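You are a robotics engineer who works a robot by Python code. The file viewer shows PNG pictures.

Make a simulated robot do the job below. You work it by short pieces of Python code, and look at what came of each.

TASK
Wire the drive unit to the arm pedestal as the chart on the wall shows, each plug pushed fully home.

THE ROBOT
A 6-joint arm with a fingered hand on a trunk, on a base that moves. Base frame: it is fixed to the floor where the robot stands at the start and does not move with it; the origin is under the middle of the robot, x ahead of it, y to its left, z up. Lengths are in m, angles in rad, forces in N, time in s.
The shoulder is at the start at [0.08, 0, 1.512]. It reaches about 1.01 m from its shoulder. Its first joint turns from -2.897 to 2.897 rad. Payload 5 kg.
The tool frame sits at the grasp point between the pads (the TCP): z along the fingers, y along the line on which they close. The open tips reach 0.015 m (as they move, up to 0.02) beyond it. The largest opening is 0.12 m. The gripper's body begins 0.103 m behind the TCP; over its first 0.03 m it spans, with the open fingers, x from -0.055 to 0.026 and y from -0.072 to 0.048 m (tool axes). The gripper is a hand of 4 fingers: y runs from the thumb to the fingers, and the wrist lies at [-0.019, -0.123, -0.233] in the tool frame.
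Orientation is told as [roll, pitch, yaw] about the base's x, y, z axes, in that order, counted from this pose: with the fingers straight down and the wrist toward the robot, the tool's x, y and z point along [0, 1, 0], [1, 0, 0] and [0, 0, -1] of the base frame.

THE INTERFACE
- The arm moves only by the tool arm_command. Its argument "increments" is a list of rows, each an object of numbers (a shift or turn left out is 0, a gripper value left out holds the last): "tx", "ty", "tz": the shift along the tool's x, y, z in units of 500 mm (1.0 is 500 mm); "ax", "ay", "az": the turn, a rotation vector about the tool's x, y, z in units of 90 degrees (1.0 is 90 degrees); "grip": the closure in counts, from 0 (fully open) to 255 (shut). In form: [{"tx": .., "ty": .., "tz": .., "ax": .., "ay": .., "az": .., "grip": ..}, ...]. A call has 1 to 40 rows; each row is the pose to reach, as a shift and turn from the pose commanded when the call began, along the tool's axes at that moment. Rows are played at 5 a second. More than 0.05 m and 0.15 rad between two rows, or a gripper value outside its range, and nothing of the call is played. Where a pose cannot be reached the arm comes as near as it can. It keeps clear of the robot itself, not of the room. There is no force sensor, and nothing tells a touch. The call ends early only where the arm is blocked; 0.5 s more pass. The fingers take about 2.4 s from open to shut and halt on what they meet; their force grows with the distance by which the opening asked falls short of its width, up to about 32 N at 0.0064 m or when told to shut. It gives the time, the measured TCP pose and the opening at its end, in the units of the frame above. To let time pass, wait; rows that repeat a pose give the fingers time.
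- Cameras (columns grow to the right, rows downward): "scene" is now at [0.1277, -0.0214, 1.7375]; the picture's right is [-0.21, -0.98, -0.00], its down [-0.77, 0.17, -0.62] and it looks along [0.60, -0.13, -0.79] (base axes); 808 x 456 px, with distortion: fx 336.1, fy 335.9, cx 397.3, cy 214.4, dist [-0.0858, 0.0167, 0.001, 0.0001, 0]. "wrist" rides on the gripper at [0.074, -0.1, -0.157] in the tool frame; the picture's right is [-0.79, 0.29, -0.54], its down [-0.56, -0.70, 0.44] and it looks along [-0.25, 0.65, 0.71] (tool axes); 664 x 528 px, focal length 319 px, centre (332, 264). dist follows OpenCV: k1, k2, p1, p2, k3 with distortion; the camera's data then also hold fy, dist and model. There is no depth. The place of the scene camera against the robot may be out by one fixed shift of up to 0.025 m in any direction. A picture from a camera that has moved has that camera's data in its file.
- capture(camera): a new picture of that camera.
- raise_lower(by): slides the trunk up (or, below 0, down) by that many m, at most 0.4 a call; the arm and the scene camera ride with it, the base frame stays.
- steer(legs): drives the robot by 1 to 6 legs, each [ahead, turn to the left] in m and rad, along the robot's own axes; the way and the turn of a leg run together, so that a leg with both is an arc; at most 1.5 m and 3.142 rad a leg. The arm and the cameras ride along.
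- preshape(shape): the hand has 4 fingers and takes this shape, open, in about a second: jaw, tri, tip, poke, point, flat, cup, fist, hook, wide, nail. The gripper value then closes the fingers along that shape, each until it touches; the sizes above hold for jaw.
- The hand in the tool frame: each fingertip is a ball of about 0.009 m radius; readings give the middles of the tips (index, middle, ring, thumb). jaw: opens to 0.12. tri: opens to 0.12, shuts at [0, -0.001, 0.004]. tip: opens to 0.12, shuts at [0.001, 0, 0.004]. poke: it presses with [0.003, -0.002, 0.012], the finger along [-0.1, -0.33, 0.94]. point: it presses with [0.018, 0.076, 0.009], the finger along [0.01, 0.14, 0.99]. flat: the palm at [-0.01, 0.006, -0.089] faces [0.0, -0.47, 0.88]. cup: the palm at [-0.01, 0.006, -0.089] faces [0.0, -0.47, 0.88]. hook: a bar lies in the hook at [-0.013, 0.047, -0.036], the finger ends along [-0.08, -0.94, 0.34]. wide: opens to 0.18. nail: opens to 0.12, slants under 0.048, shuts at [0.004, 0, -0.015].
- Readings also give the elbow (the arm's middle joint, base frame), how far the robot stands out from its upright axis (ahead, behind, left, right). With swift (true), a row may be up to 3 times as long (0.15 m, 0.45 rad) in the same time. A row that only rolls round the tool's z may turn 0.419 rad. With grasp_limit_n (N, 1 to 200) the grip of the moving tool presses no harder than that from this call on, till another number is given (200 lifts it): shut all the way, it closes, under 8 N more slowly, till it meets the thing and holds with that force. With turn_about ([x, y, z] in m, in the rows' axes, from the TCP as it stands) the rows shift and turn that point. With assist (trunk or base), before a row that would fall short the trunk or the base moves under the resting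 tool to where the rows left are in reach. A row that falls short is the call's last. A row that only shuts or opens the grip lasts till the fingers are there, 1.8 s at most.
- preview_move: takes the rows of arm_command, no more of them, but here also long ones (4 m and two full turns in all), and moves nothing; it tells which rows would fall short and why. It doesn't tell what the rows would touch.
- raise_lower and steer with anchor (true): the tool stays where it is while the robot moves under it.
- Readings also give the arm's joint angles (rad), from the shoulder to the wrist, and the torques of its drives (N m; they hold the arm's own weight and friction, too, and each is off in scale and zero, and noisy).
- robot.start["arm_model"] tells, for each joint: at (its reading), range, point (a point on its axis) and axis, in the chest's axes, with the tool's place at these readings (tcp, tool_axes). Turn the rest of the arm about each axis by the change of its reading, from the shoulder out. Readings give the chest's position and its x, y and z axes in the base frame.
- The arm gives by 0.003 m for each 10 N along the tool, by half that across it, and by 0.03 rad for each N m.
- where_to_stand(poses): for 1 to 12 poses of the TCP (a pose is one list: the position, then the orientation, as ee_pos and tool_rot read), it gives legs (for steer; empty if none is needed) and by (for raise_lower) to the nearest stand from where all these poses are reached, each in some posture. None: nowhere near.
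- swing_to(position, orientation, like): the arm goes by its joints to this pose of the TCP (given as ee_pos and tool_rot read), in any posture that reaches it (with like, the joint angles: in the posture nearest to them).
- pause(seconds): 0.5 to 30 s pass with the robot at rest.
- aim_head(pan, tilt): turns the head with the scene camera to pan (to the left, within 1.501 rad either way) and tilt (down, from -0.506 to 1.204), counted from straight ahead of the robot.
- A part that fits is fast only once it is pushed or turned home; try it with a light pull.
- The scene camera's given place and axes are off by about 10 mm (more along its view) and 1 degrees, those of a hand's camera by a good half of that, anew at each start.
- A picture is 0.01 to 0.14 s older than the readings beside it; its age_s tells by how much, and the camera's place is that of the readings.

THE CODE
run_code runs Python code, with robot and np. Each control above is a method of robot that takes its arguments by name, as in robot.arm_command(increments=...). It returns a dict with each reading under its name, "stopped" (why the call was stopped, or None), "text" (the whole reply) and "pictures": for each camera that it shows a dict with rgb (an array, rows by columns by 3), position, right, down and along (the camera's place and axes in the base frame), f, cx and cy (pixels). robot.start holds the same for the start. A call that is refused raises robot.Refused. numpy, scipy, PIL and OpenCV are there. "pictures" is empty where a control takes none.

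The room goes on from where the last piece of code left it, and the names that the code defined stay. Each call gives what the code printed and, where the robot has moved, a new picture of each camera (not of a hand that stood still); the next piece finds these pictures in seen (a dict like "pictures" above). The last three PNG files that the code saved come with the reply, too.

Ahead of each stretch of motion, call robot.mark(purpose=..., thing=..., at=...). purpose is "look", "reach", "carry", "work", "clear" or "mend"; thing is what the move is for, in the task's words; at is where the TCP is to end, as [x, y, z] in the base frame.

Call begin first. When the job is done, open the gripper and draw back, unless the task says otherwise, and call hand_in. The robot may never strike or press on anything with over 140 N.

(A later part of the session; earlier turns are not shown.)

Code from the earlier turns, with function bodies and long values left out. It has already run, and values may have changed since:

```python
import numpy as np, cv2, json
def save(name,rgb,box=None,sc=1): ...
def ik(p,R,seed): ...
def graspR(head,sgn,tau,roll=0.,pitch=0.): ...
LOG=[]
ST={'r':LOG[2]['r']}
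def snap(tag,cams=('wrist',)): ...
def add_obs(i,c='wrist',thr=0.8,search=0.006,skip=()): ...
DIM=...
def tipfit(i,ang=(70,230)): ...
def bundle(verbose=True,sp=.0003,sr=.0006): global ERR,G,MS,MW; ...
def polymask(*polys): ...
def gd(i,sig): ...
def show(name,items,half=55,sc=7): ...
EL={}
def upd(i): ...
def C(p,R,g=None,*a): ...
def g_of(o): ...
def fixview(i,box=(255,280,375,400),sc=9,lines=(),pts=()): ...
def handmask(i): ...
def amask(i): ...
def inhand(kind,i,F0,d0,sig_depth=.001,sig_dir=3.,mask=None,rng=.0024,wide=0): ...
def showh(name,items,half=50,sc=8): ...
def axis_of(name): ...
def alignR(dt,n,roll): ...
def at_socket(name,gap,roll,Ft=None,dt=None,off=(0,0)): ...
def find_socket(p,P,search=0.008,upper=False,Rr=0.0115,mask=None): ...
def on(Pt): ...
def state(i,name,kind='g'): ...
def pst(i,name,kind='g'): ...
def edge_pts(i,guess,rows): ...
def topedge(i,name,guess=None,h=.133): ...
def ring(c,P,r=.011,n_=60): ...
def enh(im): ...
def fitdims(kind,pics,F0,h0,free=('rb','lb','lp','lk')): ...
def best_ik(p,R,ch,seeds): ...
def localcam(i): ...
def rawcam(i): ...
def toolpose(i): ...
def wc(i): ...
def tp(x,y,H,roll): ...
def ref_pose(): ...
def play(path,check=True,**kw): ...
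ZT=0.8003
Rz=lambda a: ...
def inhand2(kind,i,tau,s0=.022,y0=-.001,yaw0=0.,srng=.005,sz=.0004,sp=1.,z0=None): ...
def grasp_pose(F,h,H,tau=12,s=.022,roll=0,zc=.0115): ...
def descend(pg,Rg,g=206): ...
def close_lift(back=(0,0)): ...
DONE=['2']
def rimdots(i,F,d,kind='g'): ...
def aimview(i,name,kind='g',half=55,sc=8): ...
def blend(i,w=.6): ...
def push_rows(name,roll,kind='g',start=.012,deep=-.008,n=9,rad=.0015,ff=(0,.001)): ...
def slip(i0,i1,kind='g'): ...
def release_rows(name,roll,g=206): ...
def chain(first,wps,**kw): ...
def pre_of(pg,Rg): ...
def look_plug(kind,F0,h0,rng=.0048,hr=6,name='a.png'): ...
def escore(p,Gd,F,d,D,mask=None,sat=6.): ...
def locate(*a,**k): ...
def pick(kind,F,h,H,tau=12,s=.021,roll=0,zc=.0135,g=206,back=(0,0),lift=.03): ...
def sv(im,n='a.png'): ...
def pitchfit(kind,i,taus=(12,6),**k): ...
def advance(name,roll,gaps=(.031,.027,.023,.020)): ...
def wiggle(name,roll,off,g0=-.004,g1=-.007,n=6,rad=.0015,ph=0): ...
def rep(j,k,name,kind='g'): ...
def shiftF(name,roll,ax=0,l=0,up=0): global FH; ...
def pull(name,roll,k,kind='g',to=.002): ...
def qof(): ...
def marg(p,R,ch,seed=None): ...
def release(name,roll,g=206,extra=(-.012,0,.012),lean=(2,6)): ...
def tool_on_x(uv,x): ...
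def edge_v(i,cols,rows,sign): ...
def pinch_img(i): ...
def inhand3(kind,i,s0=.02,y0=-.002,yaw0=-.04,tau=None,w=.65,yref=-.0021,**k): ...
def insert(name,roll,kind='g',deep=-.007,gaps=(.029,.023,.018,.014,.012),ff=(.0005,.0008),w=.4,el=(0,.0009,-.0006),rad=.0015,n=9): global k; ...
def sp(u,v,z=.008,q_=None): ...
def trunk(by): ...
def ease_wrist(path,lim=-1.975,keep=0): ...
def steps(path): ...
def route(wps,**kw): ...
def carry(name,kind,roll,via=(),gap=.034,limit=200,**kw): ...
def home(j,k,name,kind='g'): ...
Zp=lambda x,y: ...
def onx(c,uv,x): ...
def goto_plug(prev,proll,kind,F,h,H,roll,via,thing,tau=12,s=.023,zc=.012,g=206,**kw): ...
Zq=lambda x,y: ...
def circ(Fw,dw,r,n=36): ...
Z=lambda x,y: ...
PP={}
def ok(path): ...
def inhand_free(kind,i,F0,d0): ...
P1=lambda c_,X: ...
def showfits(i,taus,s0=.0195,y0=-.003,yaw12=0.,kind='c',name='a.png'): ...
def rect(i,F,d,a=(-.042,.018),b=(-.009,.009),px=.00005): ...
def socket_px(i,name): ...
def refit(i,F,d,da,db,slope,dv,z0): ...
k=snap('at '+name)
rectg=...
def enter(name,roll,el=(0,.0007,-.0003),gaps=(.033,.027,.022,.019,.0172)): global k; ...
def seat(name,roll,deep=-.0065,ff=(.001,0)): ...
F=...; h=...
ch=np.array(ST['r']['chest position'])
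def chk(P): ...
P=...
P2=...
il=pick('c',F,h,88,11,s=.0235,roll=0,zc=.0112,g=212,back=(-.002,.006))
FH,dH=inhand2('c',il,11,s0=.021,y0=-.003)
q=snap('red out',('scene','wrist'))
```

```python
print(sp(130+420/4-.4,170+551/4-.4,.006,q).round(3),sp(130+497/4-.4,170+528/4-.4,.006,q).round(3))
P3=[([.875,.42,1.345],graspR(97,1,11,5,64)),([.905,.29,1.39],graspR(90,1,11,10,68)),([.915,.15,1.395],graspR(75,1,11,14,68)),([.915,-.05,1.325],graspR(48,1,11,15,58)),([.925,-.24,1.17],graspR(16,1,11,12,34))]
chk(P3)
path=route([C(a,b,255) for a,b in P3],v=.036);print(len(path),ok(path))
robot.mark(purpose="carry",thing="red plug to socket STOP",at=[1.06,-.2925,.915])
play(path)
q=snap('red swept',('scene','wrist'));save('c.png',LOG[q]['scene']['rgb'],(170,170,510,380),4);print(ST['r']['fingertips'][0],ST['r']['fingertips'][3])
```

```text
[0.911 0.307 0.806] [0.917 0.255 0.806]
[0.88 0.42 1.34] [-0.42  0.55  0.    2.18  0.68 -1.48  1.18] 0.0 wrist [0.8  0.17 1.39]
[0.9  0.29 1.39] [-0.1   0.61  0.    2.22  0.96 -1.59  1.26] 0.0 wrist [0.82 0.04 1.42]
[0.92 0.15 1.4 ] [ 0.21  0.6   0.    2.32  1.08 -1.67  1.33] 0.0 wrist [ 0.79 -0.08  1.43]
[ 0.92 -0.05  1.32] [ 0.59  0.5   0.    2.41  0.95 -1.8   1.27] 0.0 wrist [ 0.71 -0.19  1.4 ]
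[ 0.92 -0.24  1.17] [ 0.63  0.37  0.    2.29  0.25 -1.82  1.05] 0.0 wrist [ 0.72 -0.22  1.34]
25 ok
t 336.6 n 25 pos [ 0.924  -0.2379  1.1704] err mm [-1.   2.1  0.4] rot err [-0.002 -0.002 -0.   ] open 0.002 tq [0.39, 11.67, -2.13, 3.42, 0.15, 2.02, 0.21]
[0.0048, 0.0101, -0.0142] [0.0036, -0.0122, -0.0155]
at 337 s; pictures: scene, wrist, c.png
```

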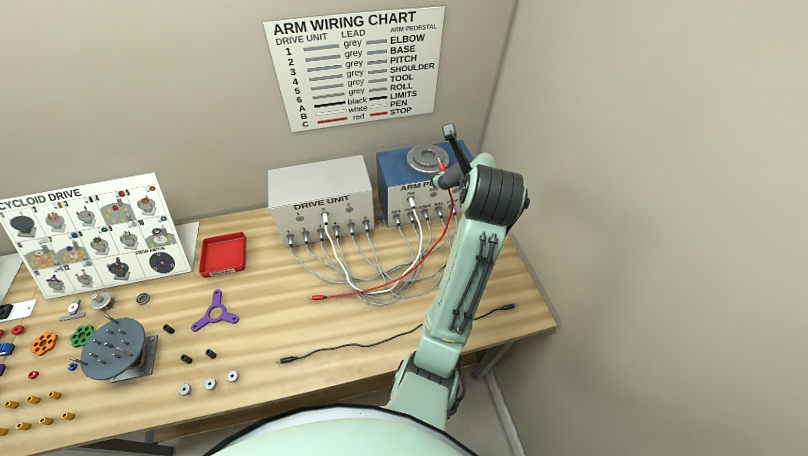

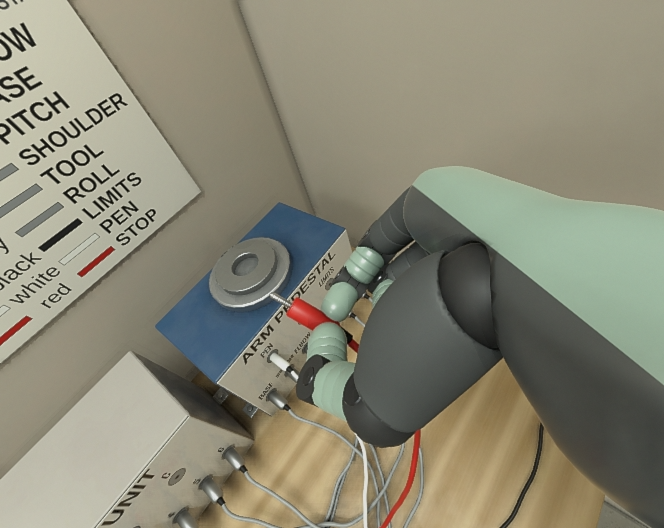

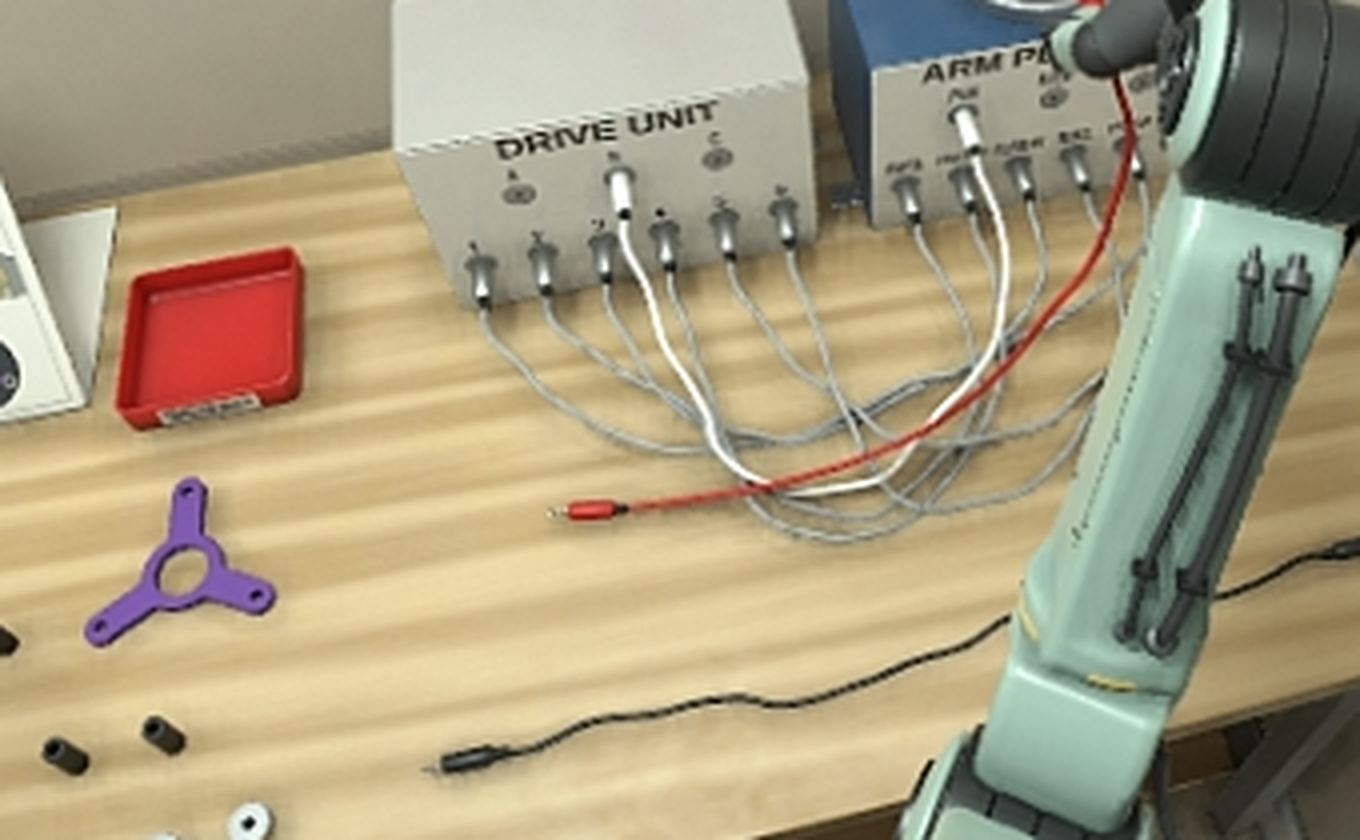

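```python
FH,dH=inhand2('c',q,11,s0=.023,y0=-.003,yaw0=.05)
name,roll='STOP',10
EL['p']=np.array([0,.0006,-.0003])
pe,Re=at_socket(name,.038,roll);print(pe)
i=carry(name,'c',roll,gap=.038,limit=20,via=[([.955,-.285,1.02],graspR(6,1,11,11,14)),(pe+[-.028,0,.02],graspR(2,1,11,10,2))])
FH,dH=inhand2('c',i,11,s0=.023,y0=-.003,yaw0=.03);pst(i,name,'c');sv(aimview(i,name,'c'));print(pinch_img(i))
sv(np.vstack([rectg(il,*inhand2('c',il,11,s0=.023,y0=-.003),a=(-.034,.018),b=(-.01,.01)),rectg(i,FH,dH,a=(-.034,.018),b=(-.01,.01))]),'b.png')
```

```text
in hand: s 24.0 y -2.2 yaw 4.1 dz 0.2 dpitch 0.2 score 42.9
[ 1.0251 -0.2943  0.9141]
t 339.3 n 10 pos [ 1.022  -0.2936  0.9166] err mm [-3.1  1.3  2.2] rot err [-0.004  0.001 -0.001] open 0.001 tq [0.78, 15.28, -1.54, 4.96, -0.81, 1.08, 0.26]
{'STOP': 0.91}
local [0. 0. 0. 0. 0. 0.] [0.0083, 0.0086, -0.014] [0.004, -0.0134, -0.0159]
in hand: s 24.6 y -2.5 yaw -1.7 dz 0.1 dpitch 0.2 score 36.4
{'gap': 40.6, 'left': 3.7, 'up': 2.4, 'yaw': 5.5, 'pitch': 0.7} chest [0.3403, 0.0012, 1.4207]
(321.22509765625, 279.67254638671875)
in hand: s 23.1 y -2.3 yaw -3.9 dz 0.1 dpitch 0.1 score 46.7
model dv -0.099; origin px 449 249
model dv -0.071; origin px 449 249
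at 339 s; pictures: scene, wrist, a.png, b.png
```

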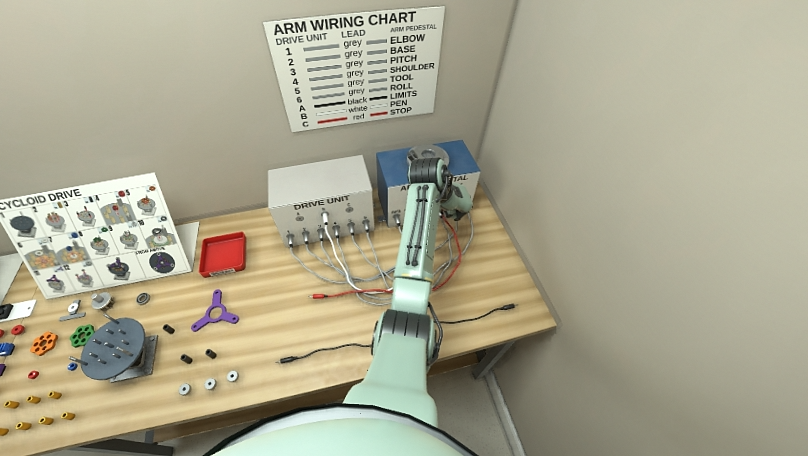

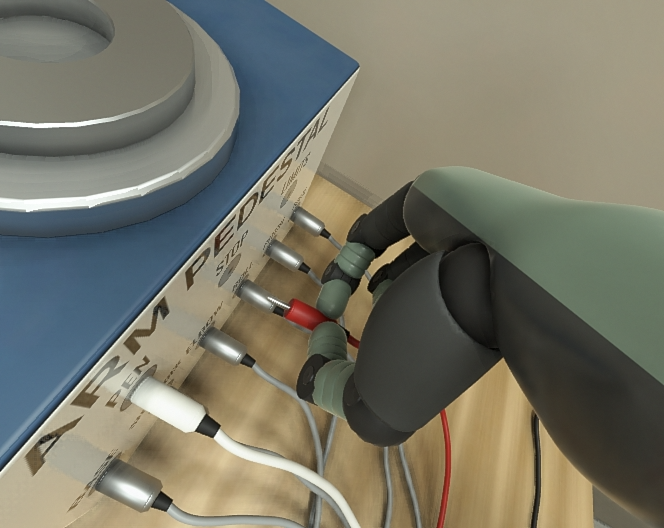

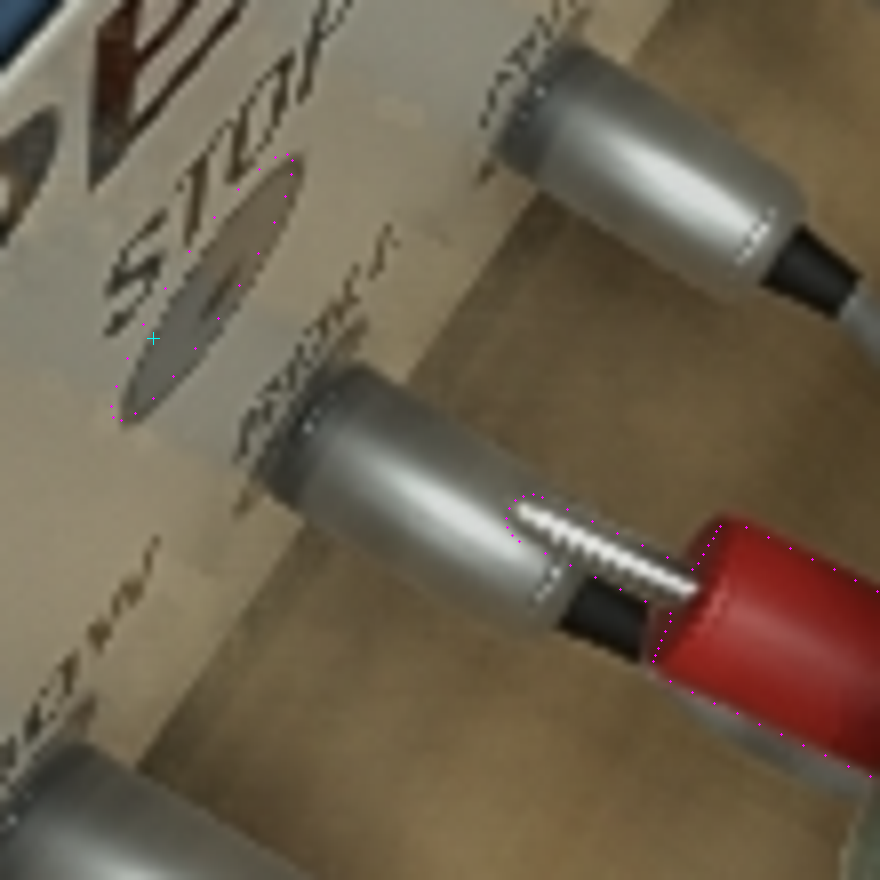

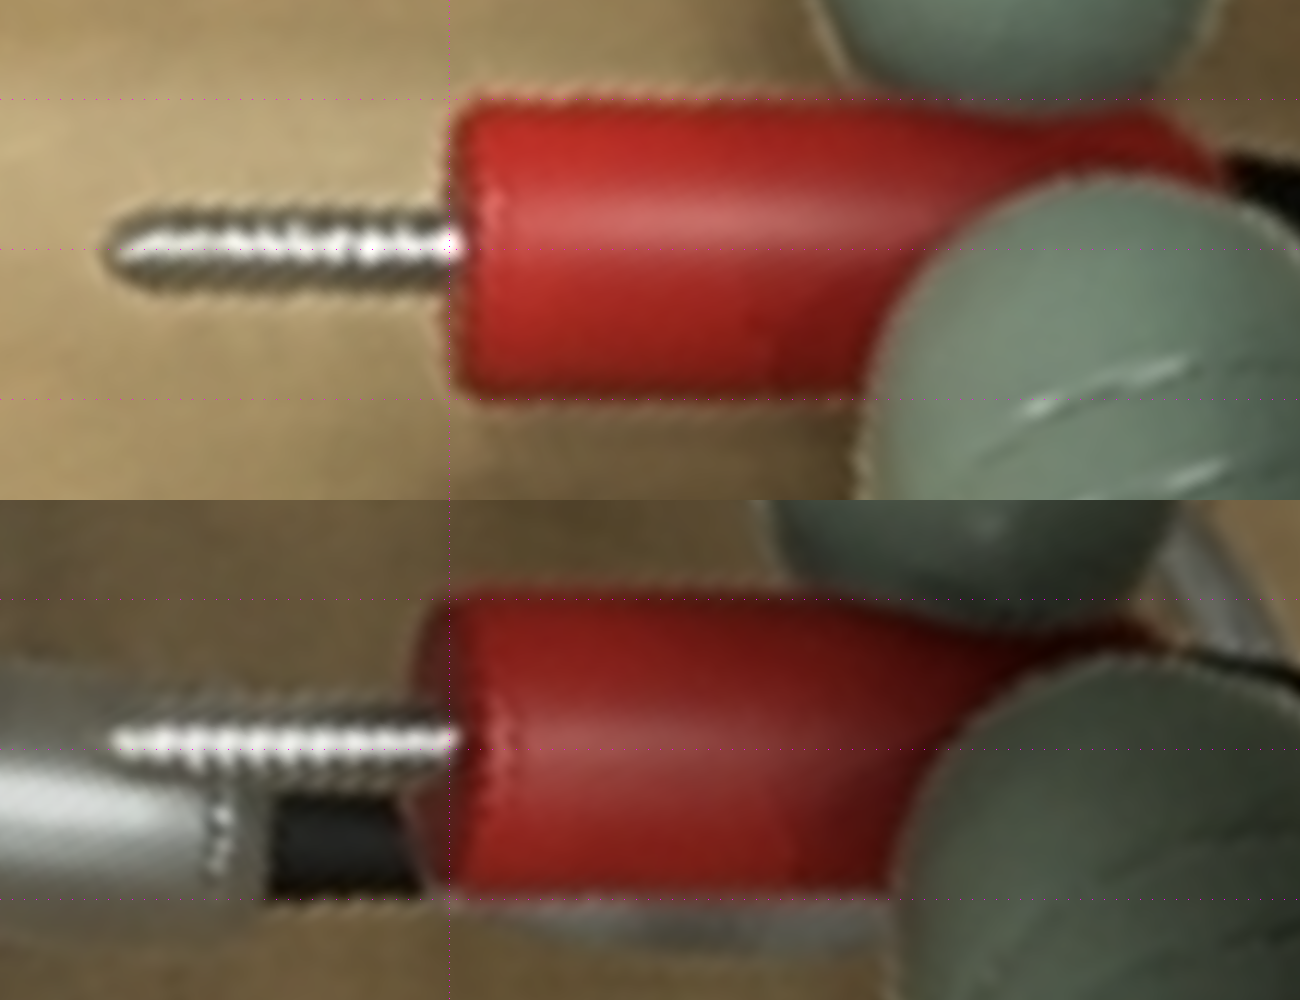

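```python
i2=snap('pre STOP b');print(pinch_img(i2))
F_,d_=inhand2('c',i2,2,s0=.024,y0=-.003,yaw0=-.1)
sv(np.vstack([rectg(q_,F_,d_,a=(-.034,.018),b=(-.01,.01)) for q_ in (i,i2)]),'b.png')
save('c.png',LOG[i2]['wrist']['rgb'],(240,180,440,400),4)
```

```text
(321.21282958984375, 279.308349609375)
in hand: s 25.8 y -2.3 yaw -7.7 dz 0.2 dpitch -0.4 score 39.1
model dv -0.261; origin px 449 249
model dv -0.261; origin px 449 249
at 339 s; pictures: b.png, c.png
```

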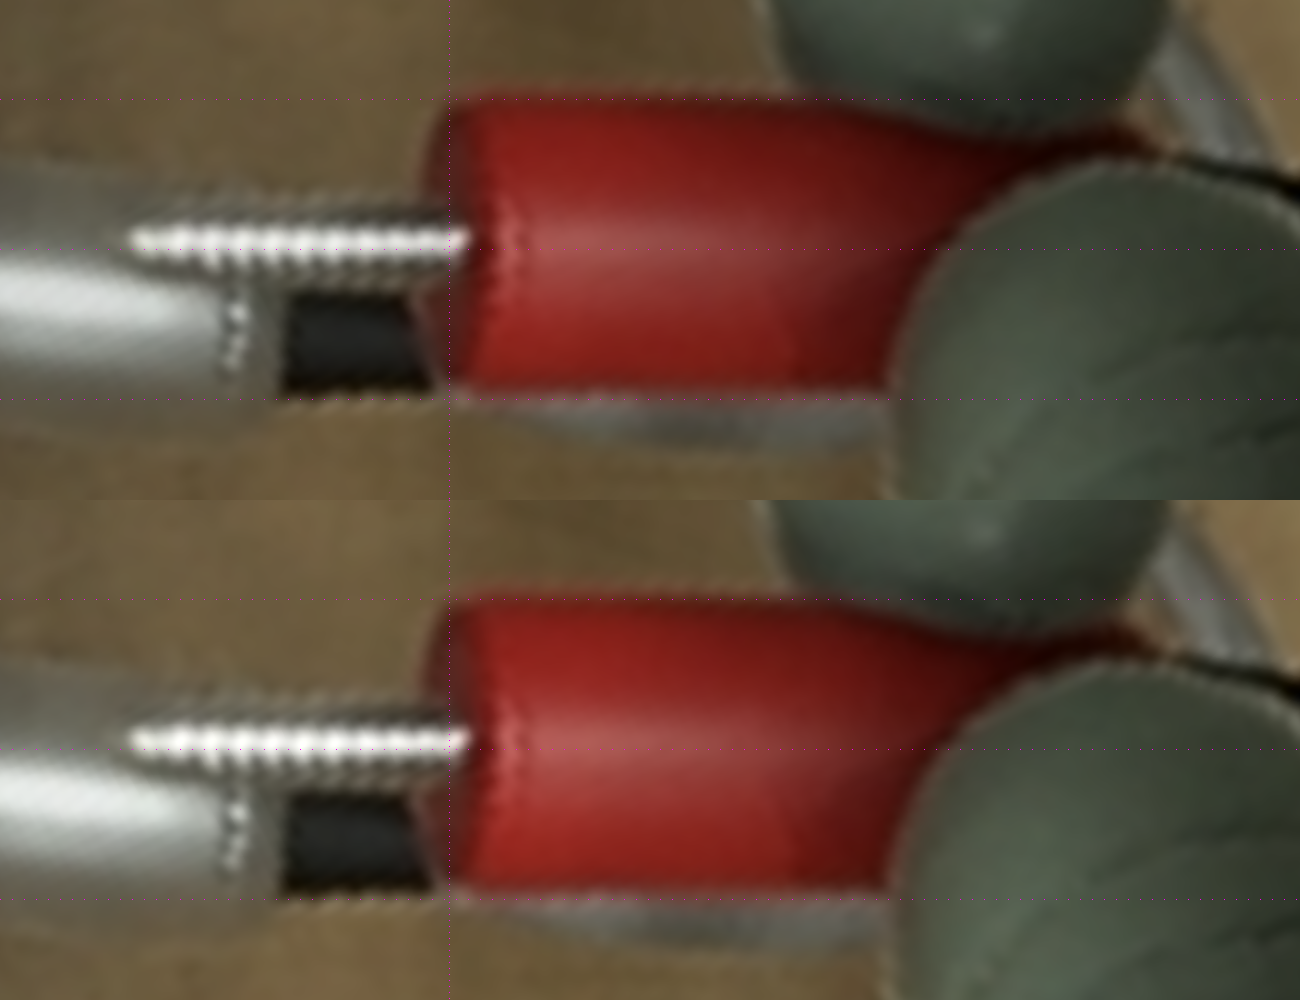

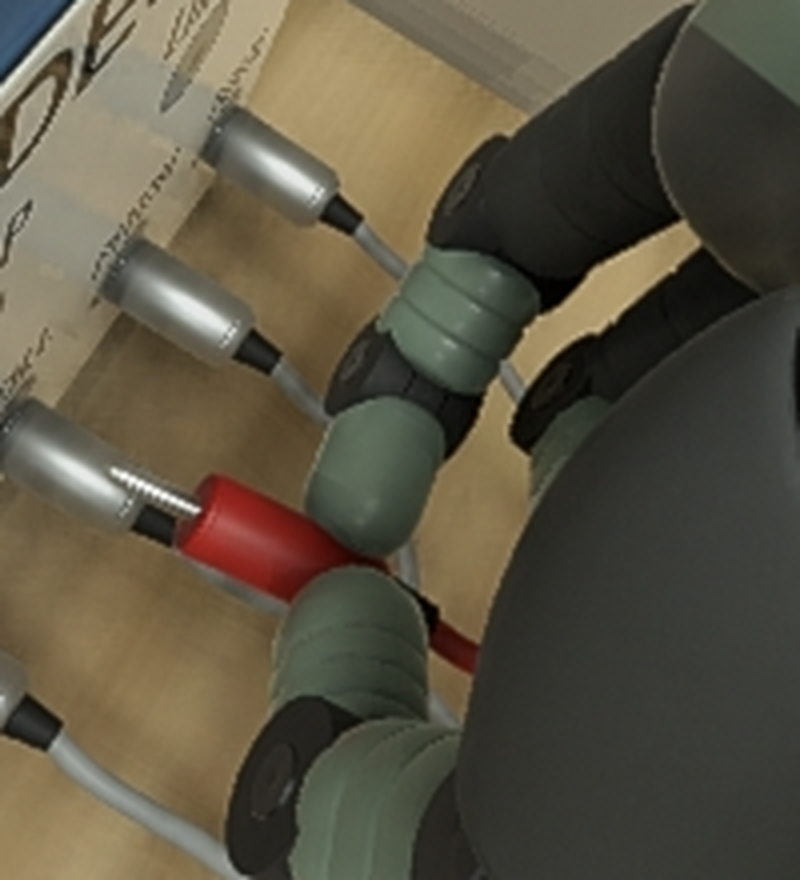

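```python
FH,dH=inhand2('c',i2,5,s0=.025,y0=-.003,yaw0=-.08)
upd(i);EL['p']=.3*EL['p']+.7*np.array([0,.0007,0])
robot.mark(purpose="work",thing="push the plug into socket "+name,at=[float(v) for v in at_socket(name,0,roll)[0]])
play(advance(name,roll,(.037,.034,.031,.030)),grasp_limit_n=13)
i=snap('near STOP');print(add_obs(i,thr=.84,skip=DONE),pinch_img(i),ST['r']['fingertips'][0],ST['r']['fingertips'][3])
FH,dH=inhand2('c',i,5,s0=.0245,y0=-.003,yaw0=-.04);pst(i,name,'c');sv(aimview(i,name,'c'))
sv(rectg(i,FH,dH,a=(-.034,.018),b=(-.01,.01)),'b.png')
```

```text
in hand: s 25.9 y -2.2 yaw -5.7 dz 0.2 dpitch -0.3 score 38.1
t 340.5 n 4 pos [ 1.0302 -0.294   0.9144] err mm [-0.4  0.1  0.4] rot err [0.001 0.002 0.   ] open 0.0012 tq [0.65, 16.86, -1.79, 5.23, -0.92, 0.68, 0.26]
{} (320.8927001953125, 279.2279968261719) [0.0048, 0.0096, -0.0139] [0.0045, -0.0133, -0.0162]
in hand: s 24.7 y -2.6 yaw -0.3 dz 0.1 dpitch -0.1 score 40.7
{'gap': 31.3, 'left': -3.5, 'up': -1.4, 'yaw': -5.2, 'pitch': -1.4} chest [0.3406, 0.0012, 1.4207]
model dv -0.151; origin px 449 249
at 341 s; pictures: scene, wrist, a.png, b.png
```

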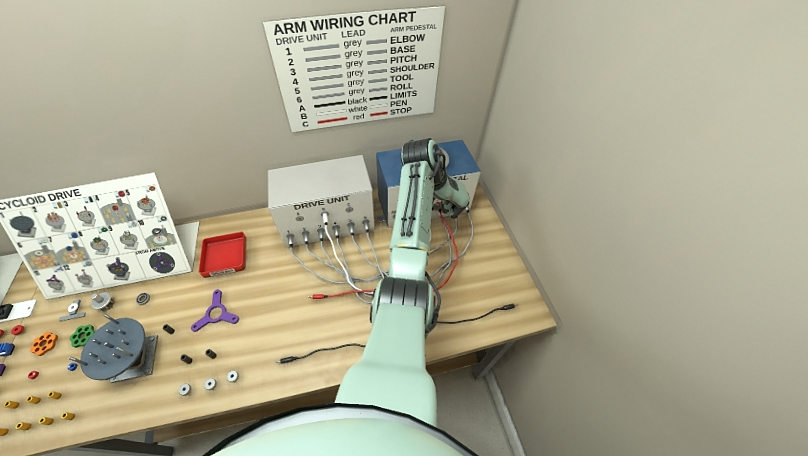

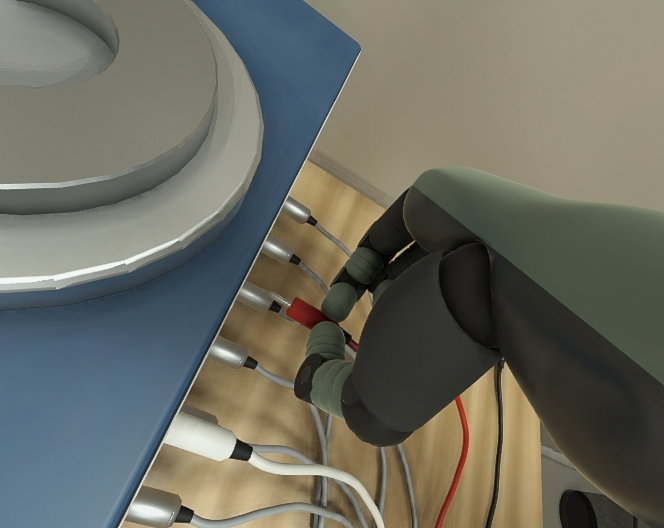

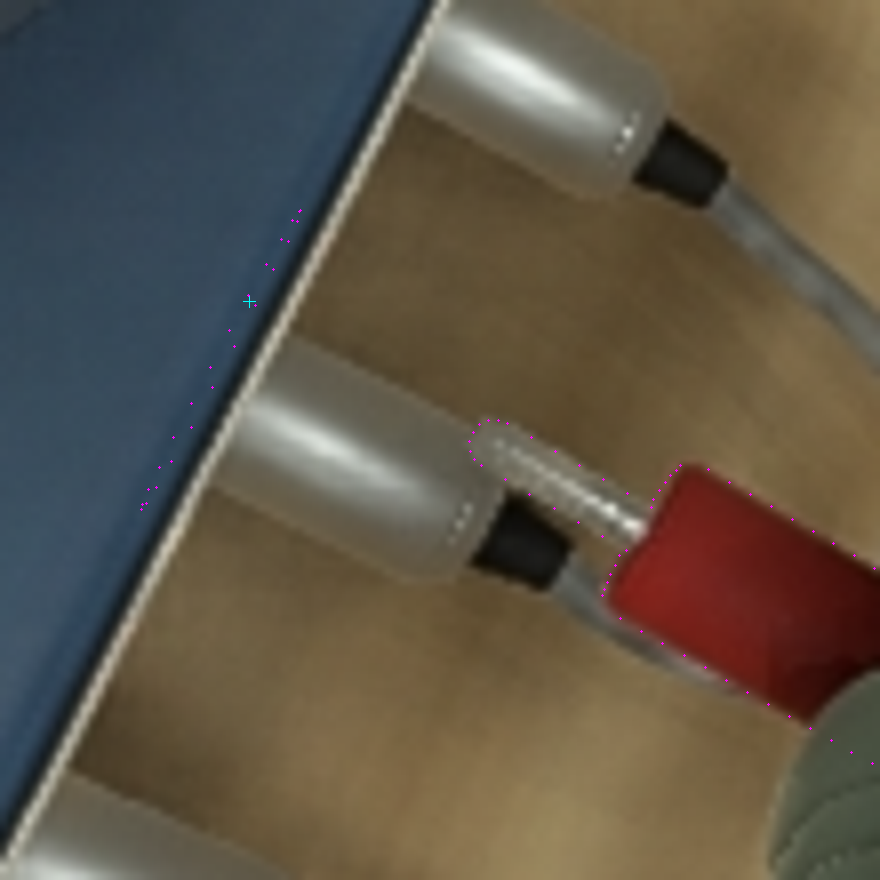

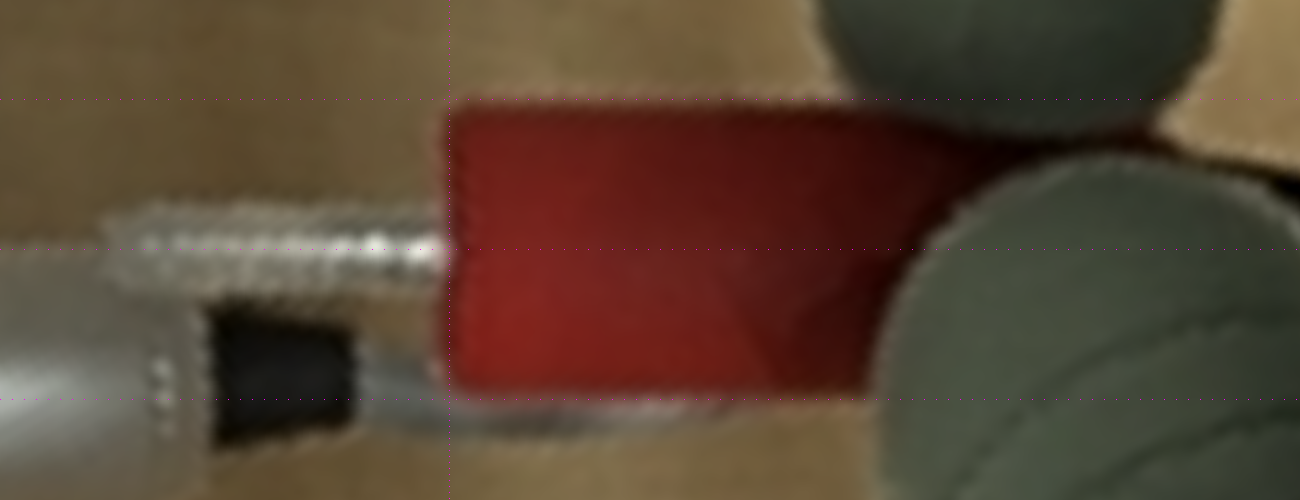

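```python
FH,dH=refit(i,FH,dH,0,0,0,-.06,-.0096);pst(i,name,'c');upd(i)
j=enter(name,roll,el=(-.0003,.0006,0),gaps=(.027,.023,.0195,.0175,.017))
sv(np.vstack([rectg(q_,FH,dH,a=(-.034,.022),b=(-.010,.010)) for q_ in (k,j)]),'b.png')
```

```text
s 24.3 y -2.1 tau 9.4 yaw 2.5
{'gap': 31.9, 'left': -5.0, 'up': -5.5, 'yaw': -7.1, 'pitch': -6.2} chest [0.3406, 0.0012, 1.4207]
t 341.6 n 5 pos [ 1.0451 -0.2943  0.9168] err mm [-0.8  0.   1.9] rot err [ 0.001 -0.001 -0.003] open 0.0012 tq [-0.16, 16.96, -1.95, 4.65, -0.87, 1.13, 0.28]
{'gap': 17.9, 'left': -1.2, 'up': 1.0, 'yaw': -0.2, 'pitch': 0.1} chest [0.34, 0.0012, 1.4207]
t 343.1 n 4 pos [ 1.0528 -0.2957  0.9154] err mm [-0.2 -2.   0.9] rot err [ 0.002 -0.     0.001] open 0.0009 tq [-0.8, 18.32, -1.3, 5.66, -0.2, 1.67, 0.23]
{'gap': 10.4, 'left': -1.7, 'up': 0.0, 'yaw': 0.1, 'pitch': 0.2} tips moved [[0.9, 0.3, 0.2], [-1.2, 0.5, 0.2]] dJ6 0.54
model dv -0.060; origin px 549 249
model dv -0.060; origin px 549 249
at 343 s; pictures: scene, wrist, b.png
```

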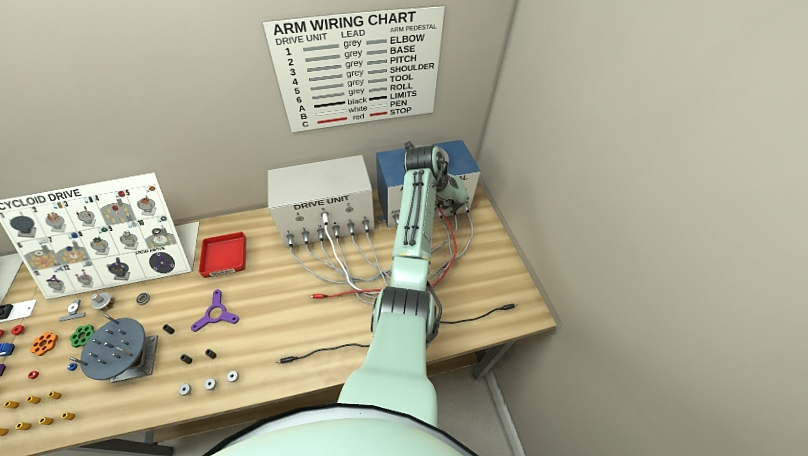

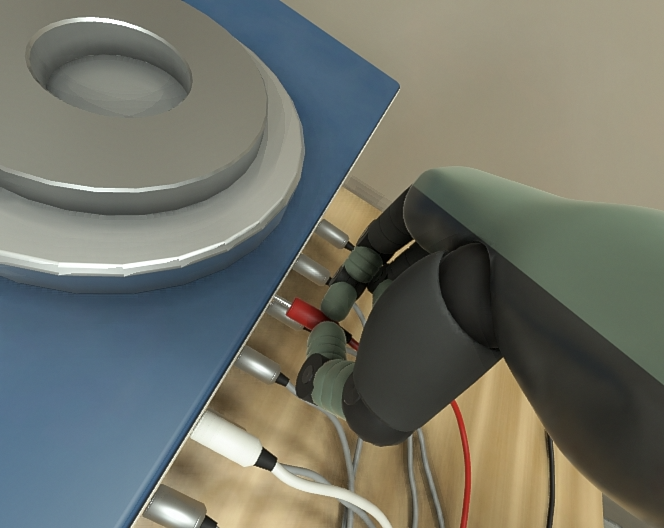

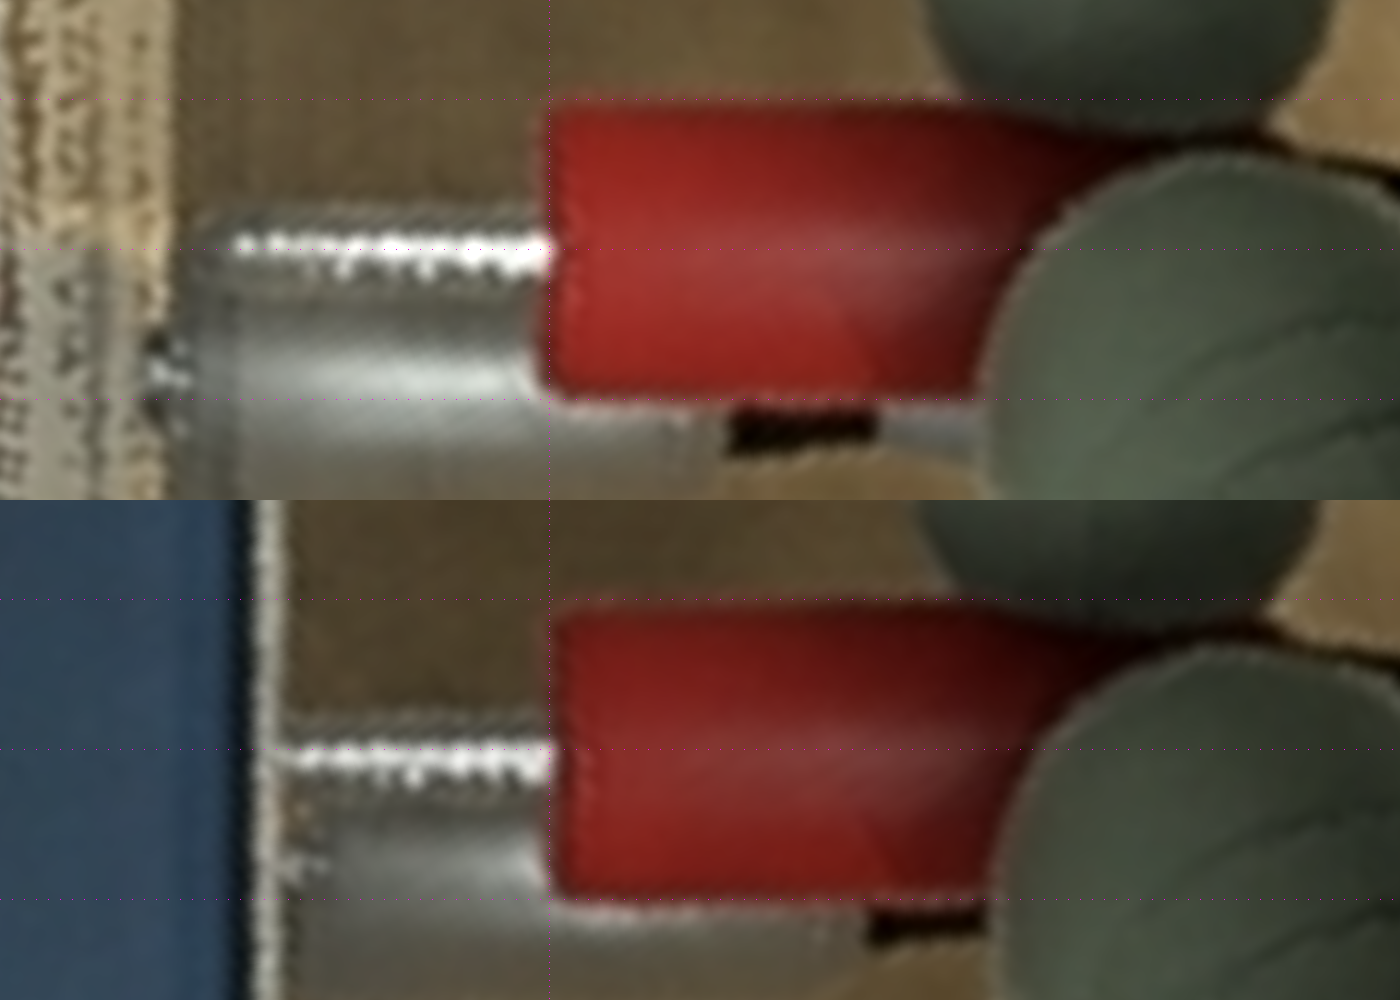

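```python
EL['p']=np.array([-.0004,-.0008,.0002])
def seat(name,roll,deep=-.0065,ff=(.001,0),**kw):
    play([C(*at_socket(name,g_,roll,off=o),255) for g_,o in ((.008,(0,0)),(.0055,(.0008,0)),(.003,(0,.0008)))]+wiggle(name,roll,ff,g0=.002,g1=deep,n=8,rad=.0013,ph=np.pi/2),**kw)
    j=snap('pushed '+name);rep(j,k,name,'c');return j
j=seat(name,roll,deep=-.007,ff=(.001,.0004),grasp_limit_n=24)
ims=[rectg(j,FH,dH,a=(-.044,.012),b=(-.010,.010))];home(j,k,name,'c')
sv(np.vstack([rectg(k,FH,dH,a=(-.044,.012),b=(-.010,.010))]+ims),'b.png')
```

```text
t 345.6 n 11 pos [ 1.0641 -0.2938  0.914 ] err mm [-5.7 -2.2 -1.1] rot err [ 0.001 -0.    -0.005] open 0.0002 tq [-4.8, 20.54, -2.12, 7.27, 1.71, 3.98, 0.44]
{'gap': -0.8, 'left': 0.3, 'up': -0.7, 'yaw': -0.3, 'pitch': 0.1} tips moved [[0.9, 0.3, 0.2], [-1.7, 1.2, 0.2]] dJ6 2.85
model dv -0.060; origin px 300 249
unloaded hand gap 0.2 force 11
model dv -0.060; origin px 300 249
at 346 s; pictures: scene, wrist, b.png
```

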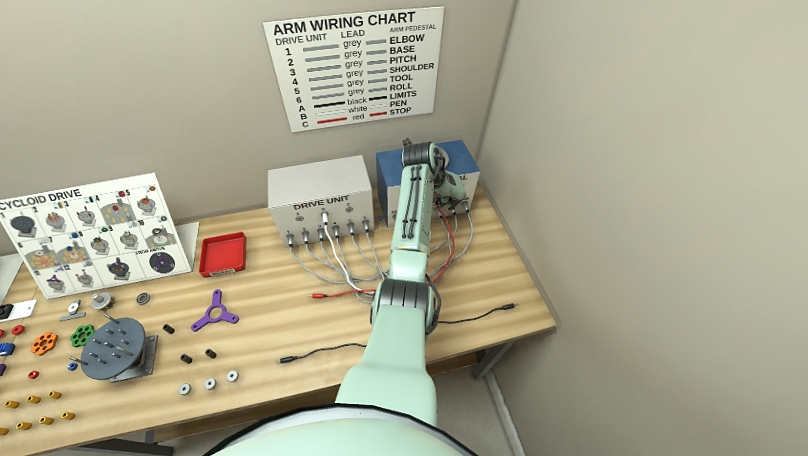

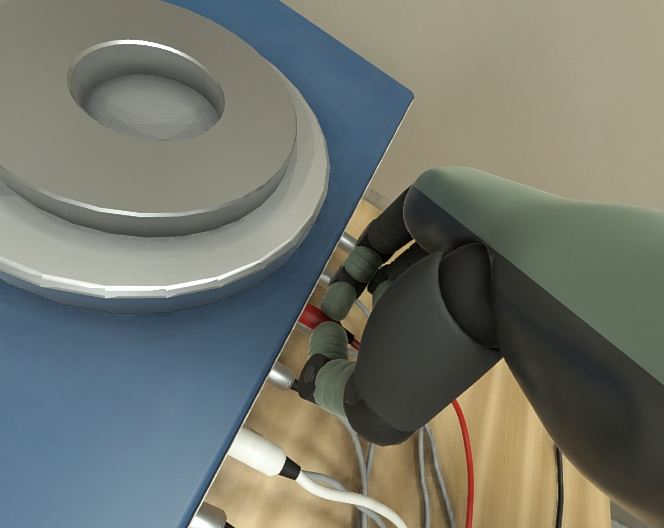

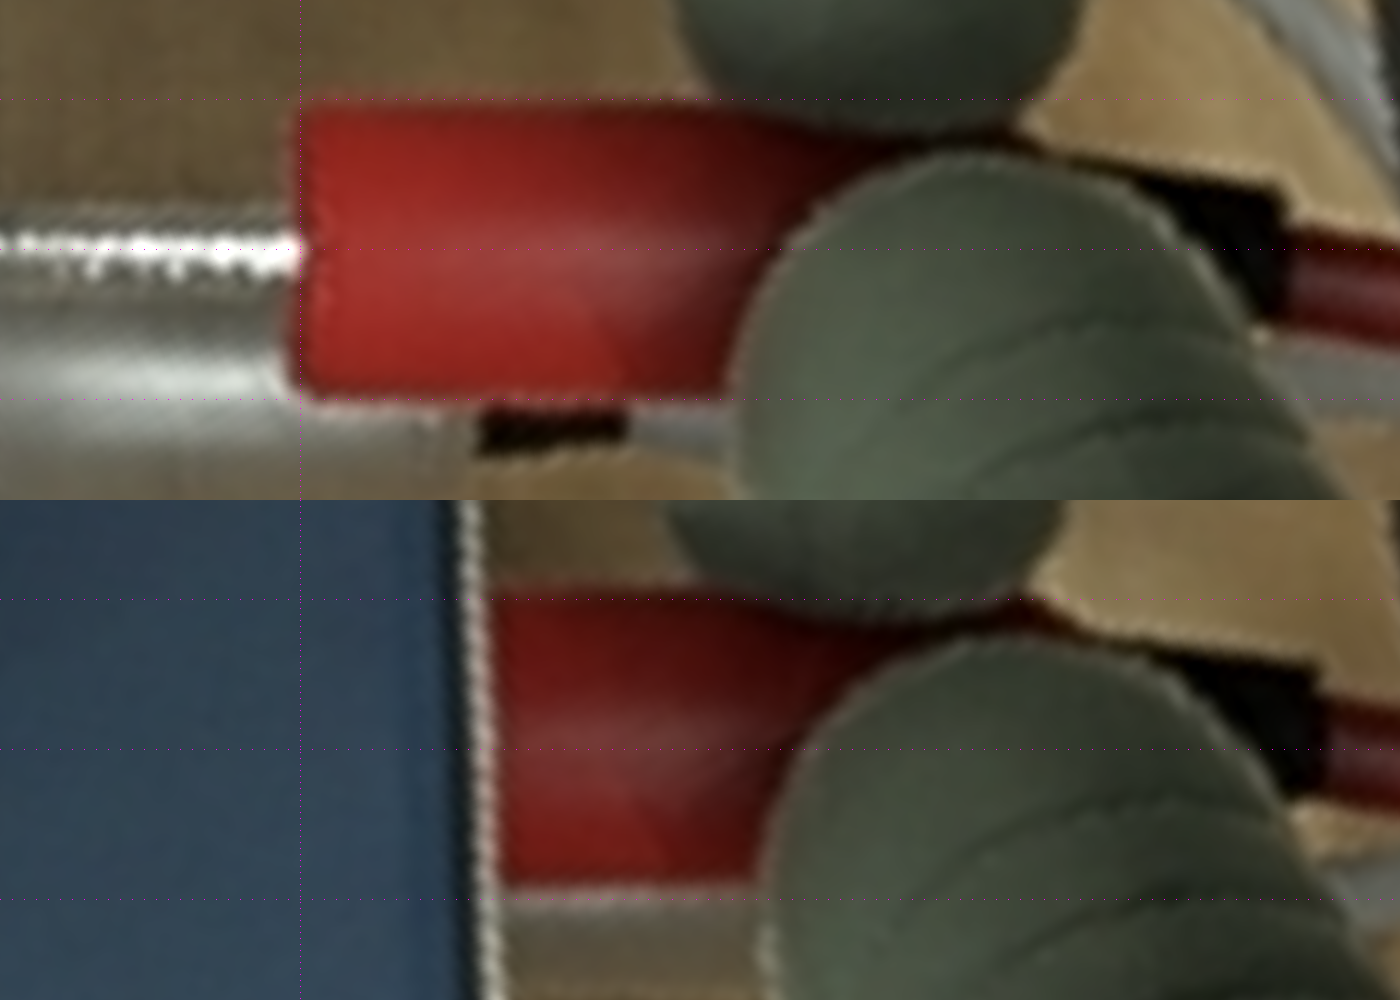

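```python
import inspect
robot.mark(purpose="work",thing="press the red plug home in STOP",at=[float(v) for v in at_socket(name,0,roll)[0]])
play([C(*at_socket(name,g_,roll,off=(.001,.0004)),255) for g_ in (-.008,-.009)])
j=snap('pushed2 '+name);rep(j,k,name,'c');print(home(j,k,name,'c'))
i=pull(name,roll,k,'c',to=.003)
print(ST['r']['opening'])
```

```text
t 346.4 n 2 pos [ 1.0637 -0.294   0.9147] err mm [-8.1 -2.5 -0.4] rot err [ 0.001  0.001 -0.005] open 0.0001 tq [-4.89, 22.45, -1.39, 6.65, 1.56, 6.04, 0.64]
{'gap': -1.4, 'left': -0.5, 'up': 0.5, 'yaw': -0.4, 'pitch': 0.1} tips moved [[0.9, 0.3, 0.2], [-2.4, 1.0, 0.0]] dJ6 4.91
unloaded hand gap 0.4 force 20
True
t 347.3 n 3 pos [ 1.0645 -0.2926  0.9148] err mm [4.7 0.2 0.1] rot err [ 0.001 -0.005 -0.004] open 0.0001 tq [-0.12, 14.93, -1.58, 4.5, -0.46, -2.06, -0.3]
{'gap': -1.0, 'left': 0.6, 'up': -0.1, 'yaw': -0.1, 'pitch': 0.2} tips moved [[1.6, 0.4, 1.0], [-1.6, 1.5, -0.6]] dJ6 -3.19
0.0001
at 347 s; pictures: scene, wrist
```

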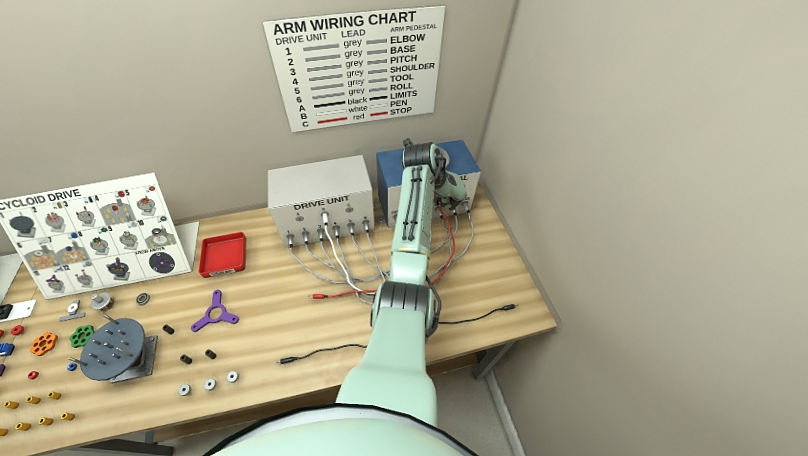

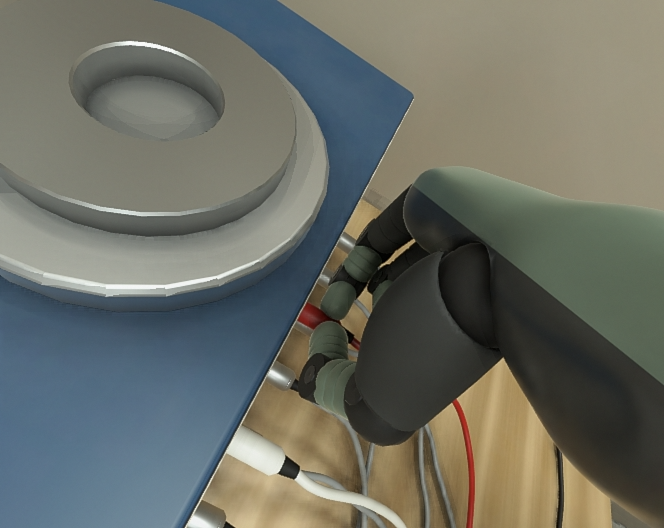

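```python
DONE.append('STOP')
q=snap('scene STOP',('scene',)) if False else i
print(LOG[i].keys())
import PIL.Image as I
im=seen['scene']['rgb']
I.fromarray(im[240:380,260:540]).resize((1400,700),I.BICUBIC).save('a.png')
```

```text
dict_keys(['tag', 'r', 'cmd', 'wrist'])
at 347 s; pictures: a.png
```

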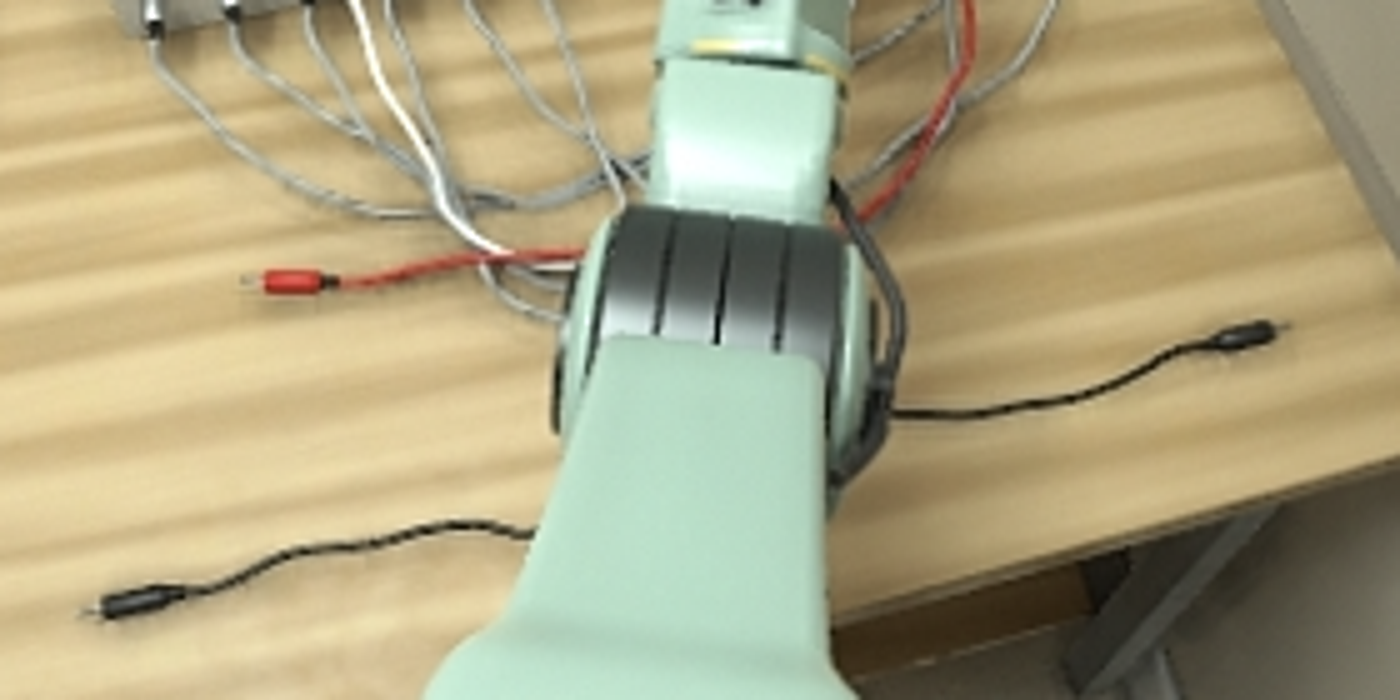

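```python
q=snap('scene STOP',('scene','wrist'))
a=sp(312.2,295.8,.006,q);b=sp(327.2,296.2,.006,q);print(a,b,np.linalg.norm(a-b),np.degrees(np.arctan2(*(a-b)[[1,0]])))
print(PP['kR'],sp(260+1273/5-.4,240+330/5-.4,.006,q),sp(260+1205/5-.4,240+344/5-.4,.006,q))
print(sp(260+103/5-.4,240+608/5-.4,.006,q),sp(260+185/5-.4,240+592/5-.4,.006,q))
print(DIM['c'])
print(ST['r']['joint angles'] if 'joint angles' in ST['r'] else ST['r'].keys())
```

```text
[0.9017 0.0968 0.8063] [0.8919 0.0566 0.8063] 0.041323156419834486 76.21139478955028
(array([ 0.7509, -0.4328,  0.8083]), np.float64(-1.599060853772057)) [ 0.7513 -0.4341  0.8063] [ 0.7527 -0.3942  0.8063]
[0.7436 0.1885 0.8063] [0.7432 0.1484 0.8063]
{'rp': 0.0017, 'lp': 0.014, 'rb': 0.006, 'lb': 0.0313, 'ch': 0.003, 'r1': 0.0041, 'r2': 0.003, 'lk': 0.0086}
[0.361, 0.644, 0.0, 1.161, -0.377, -1.463, 1.201]
at 347 s; pictures: none, as the robot has not moved
```

```python
F=np.array([a[0],a[1],ZT+.006]);h=np.radians(76.2);H=72;roll0=0
ch=np.array(ST['r']['chest position'])
pg,Rg=grasp_pose(F,h,H,11,.0225,roll0,.0112)
chk([((.97,-.24,.965),graspR(8,1,15,9)),((.915,-.06,.945),graspR(45,1,13,4)),(pre_of(pg,Rg),Rg),(pg,Rg)])
F,h=goto_plug('STOP',10,'c',F,h,H,roll0,[((-.05,.02,.012),graspR(6,1,15,9)),((.915,-.06,.94),graspR(45,1,13,4))],"red lead's second plug",g=212,zc=.0112,s=.0225,tau=11,v=.046)
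```

```text
[ 0.97 -0.24  0.96] [ 0.35  0.35  0.    1.78 -0.33 -1.69  1.08] 0.0 wrist [ 0.88 -0.16  1.2 ]
[ 0.92 -0.06  0.94] [ 0.09  0.06  0.    2.1  -0.21 -1.59  0.71] 0.0 wrist [ 0.79 -0.03  1.18]
[0.89 0.07 0.83] [-0.13 -0.1   0.    1.92 -0.13 -1.16  0.52] 0.0 wrist [0.76 0.04 1.06]
[0.9  0.07 0.8 ] [-0.15 -0.1   0.    1.81 -0.16 -1.06  0.56] 0.0 wrist [0.76 0.05 1.02]
t 350.0 n 5 pos [ 1.0491 -0.2955  0.9481] err mm [2.4 0.3 0.7] rot err [ 0.002 -0.     0.002] open 0.0235 tq [0.47, 16.28, -1.83, 4.79, -0.77, 1.09, 0.19]
t 352.9 n 12 pos [0.8925 0.067  0.8314] err mm [-1.8  0.7 -2.8] rot err [-0.     0.001  0.003] open 0.0208 tq [0.32, 6.13, -1.91, 5.61, -0.23, 1.88, 0.2]
plug [0.9018 0.0959 0.8063] 76.8 47.1 2 sockets
at 353 s; pictures: scene, wrist, a.png
```

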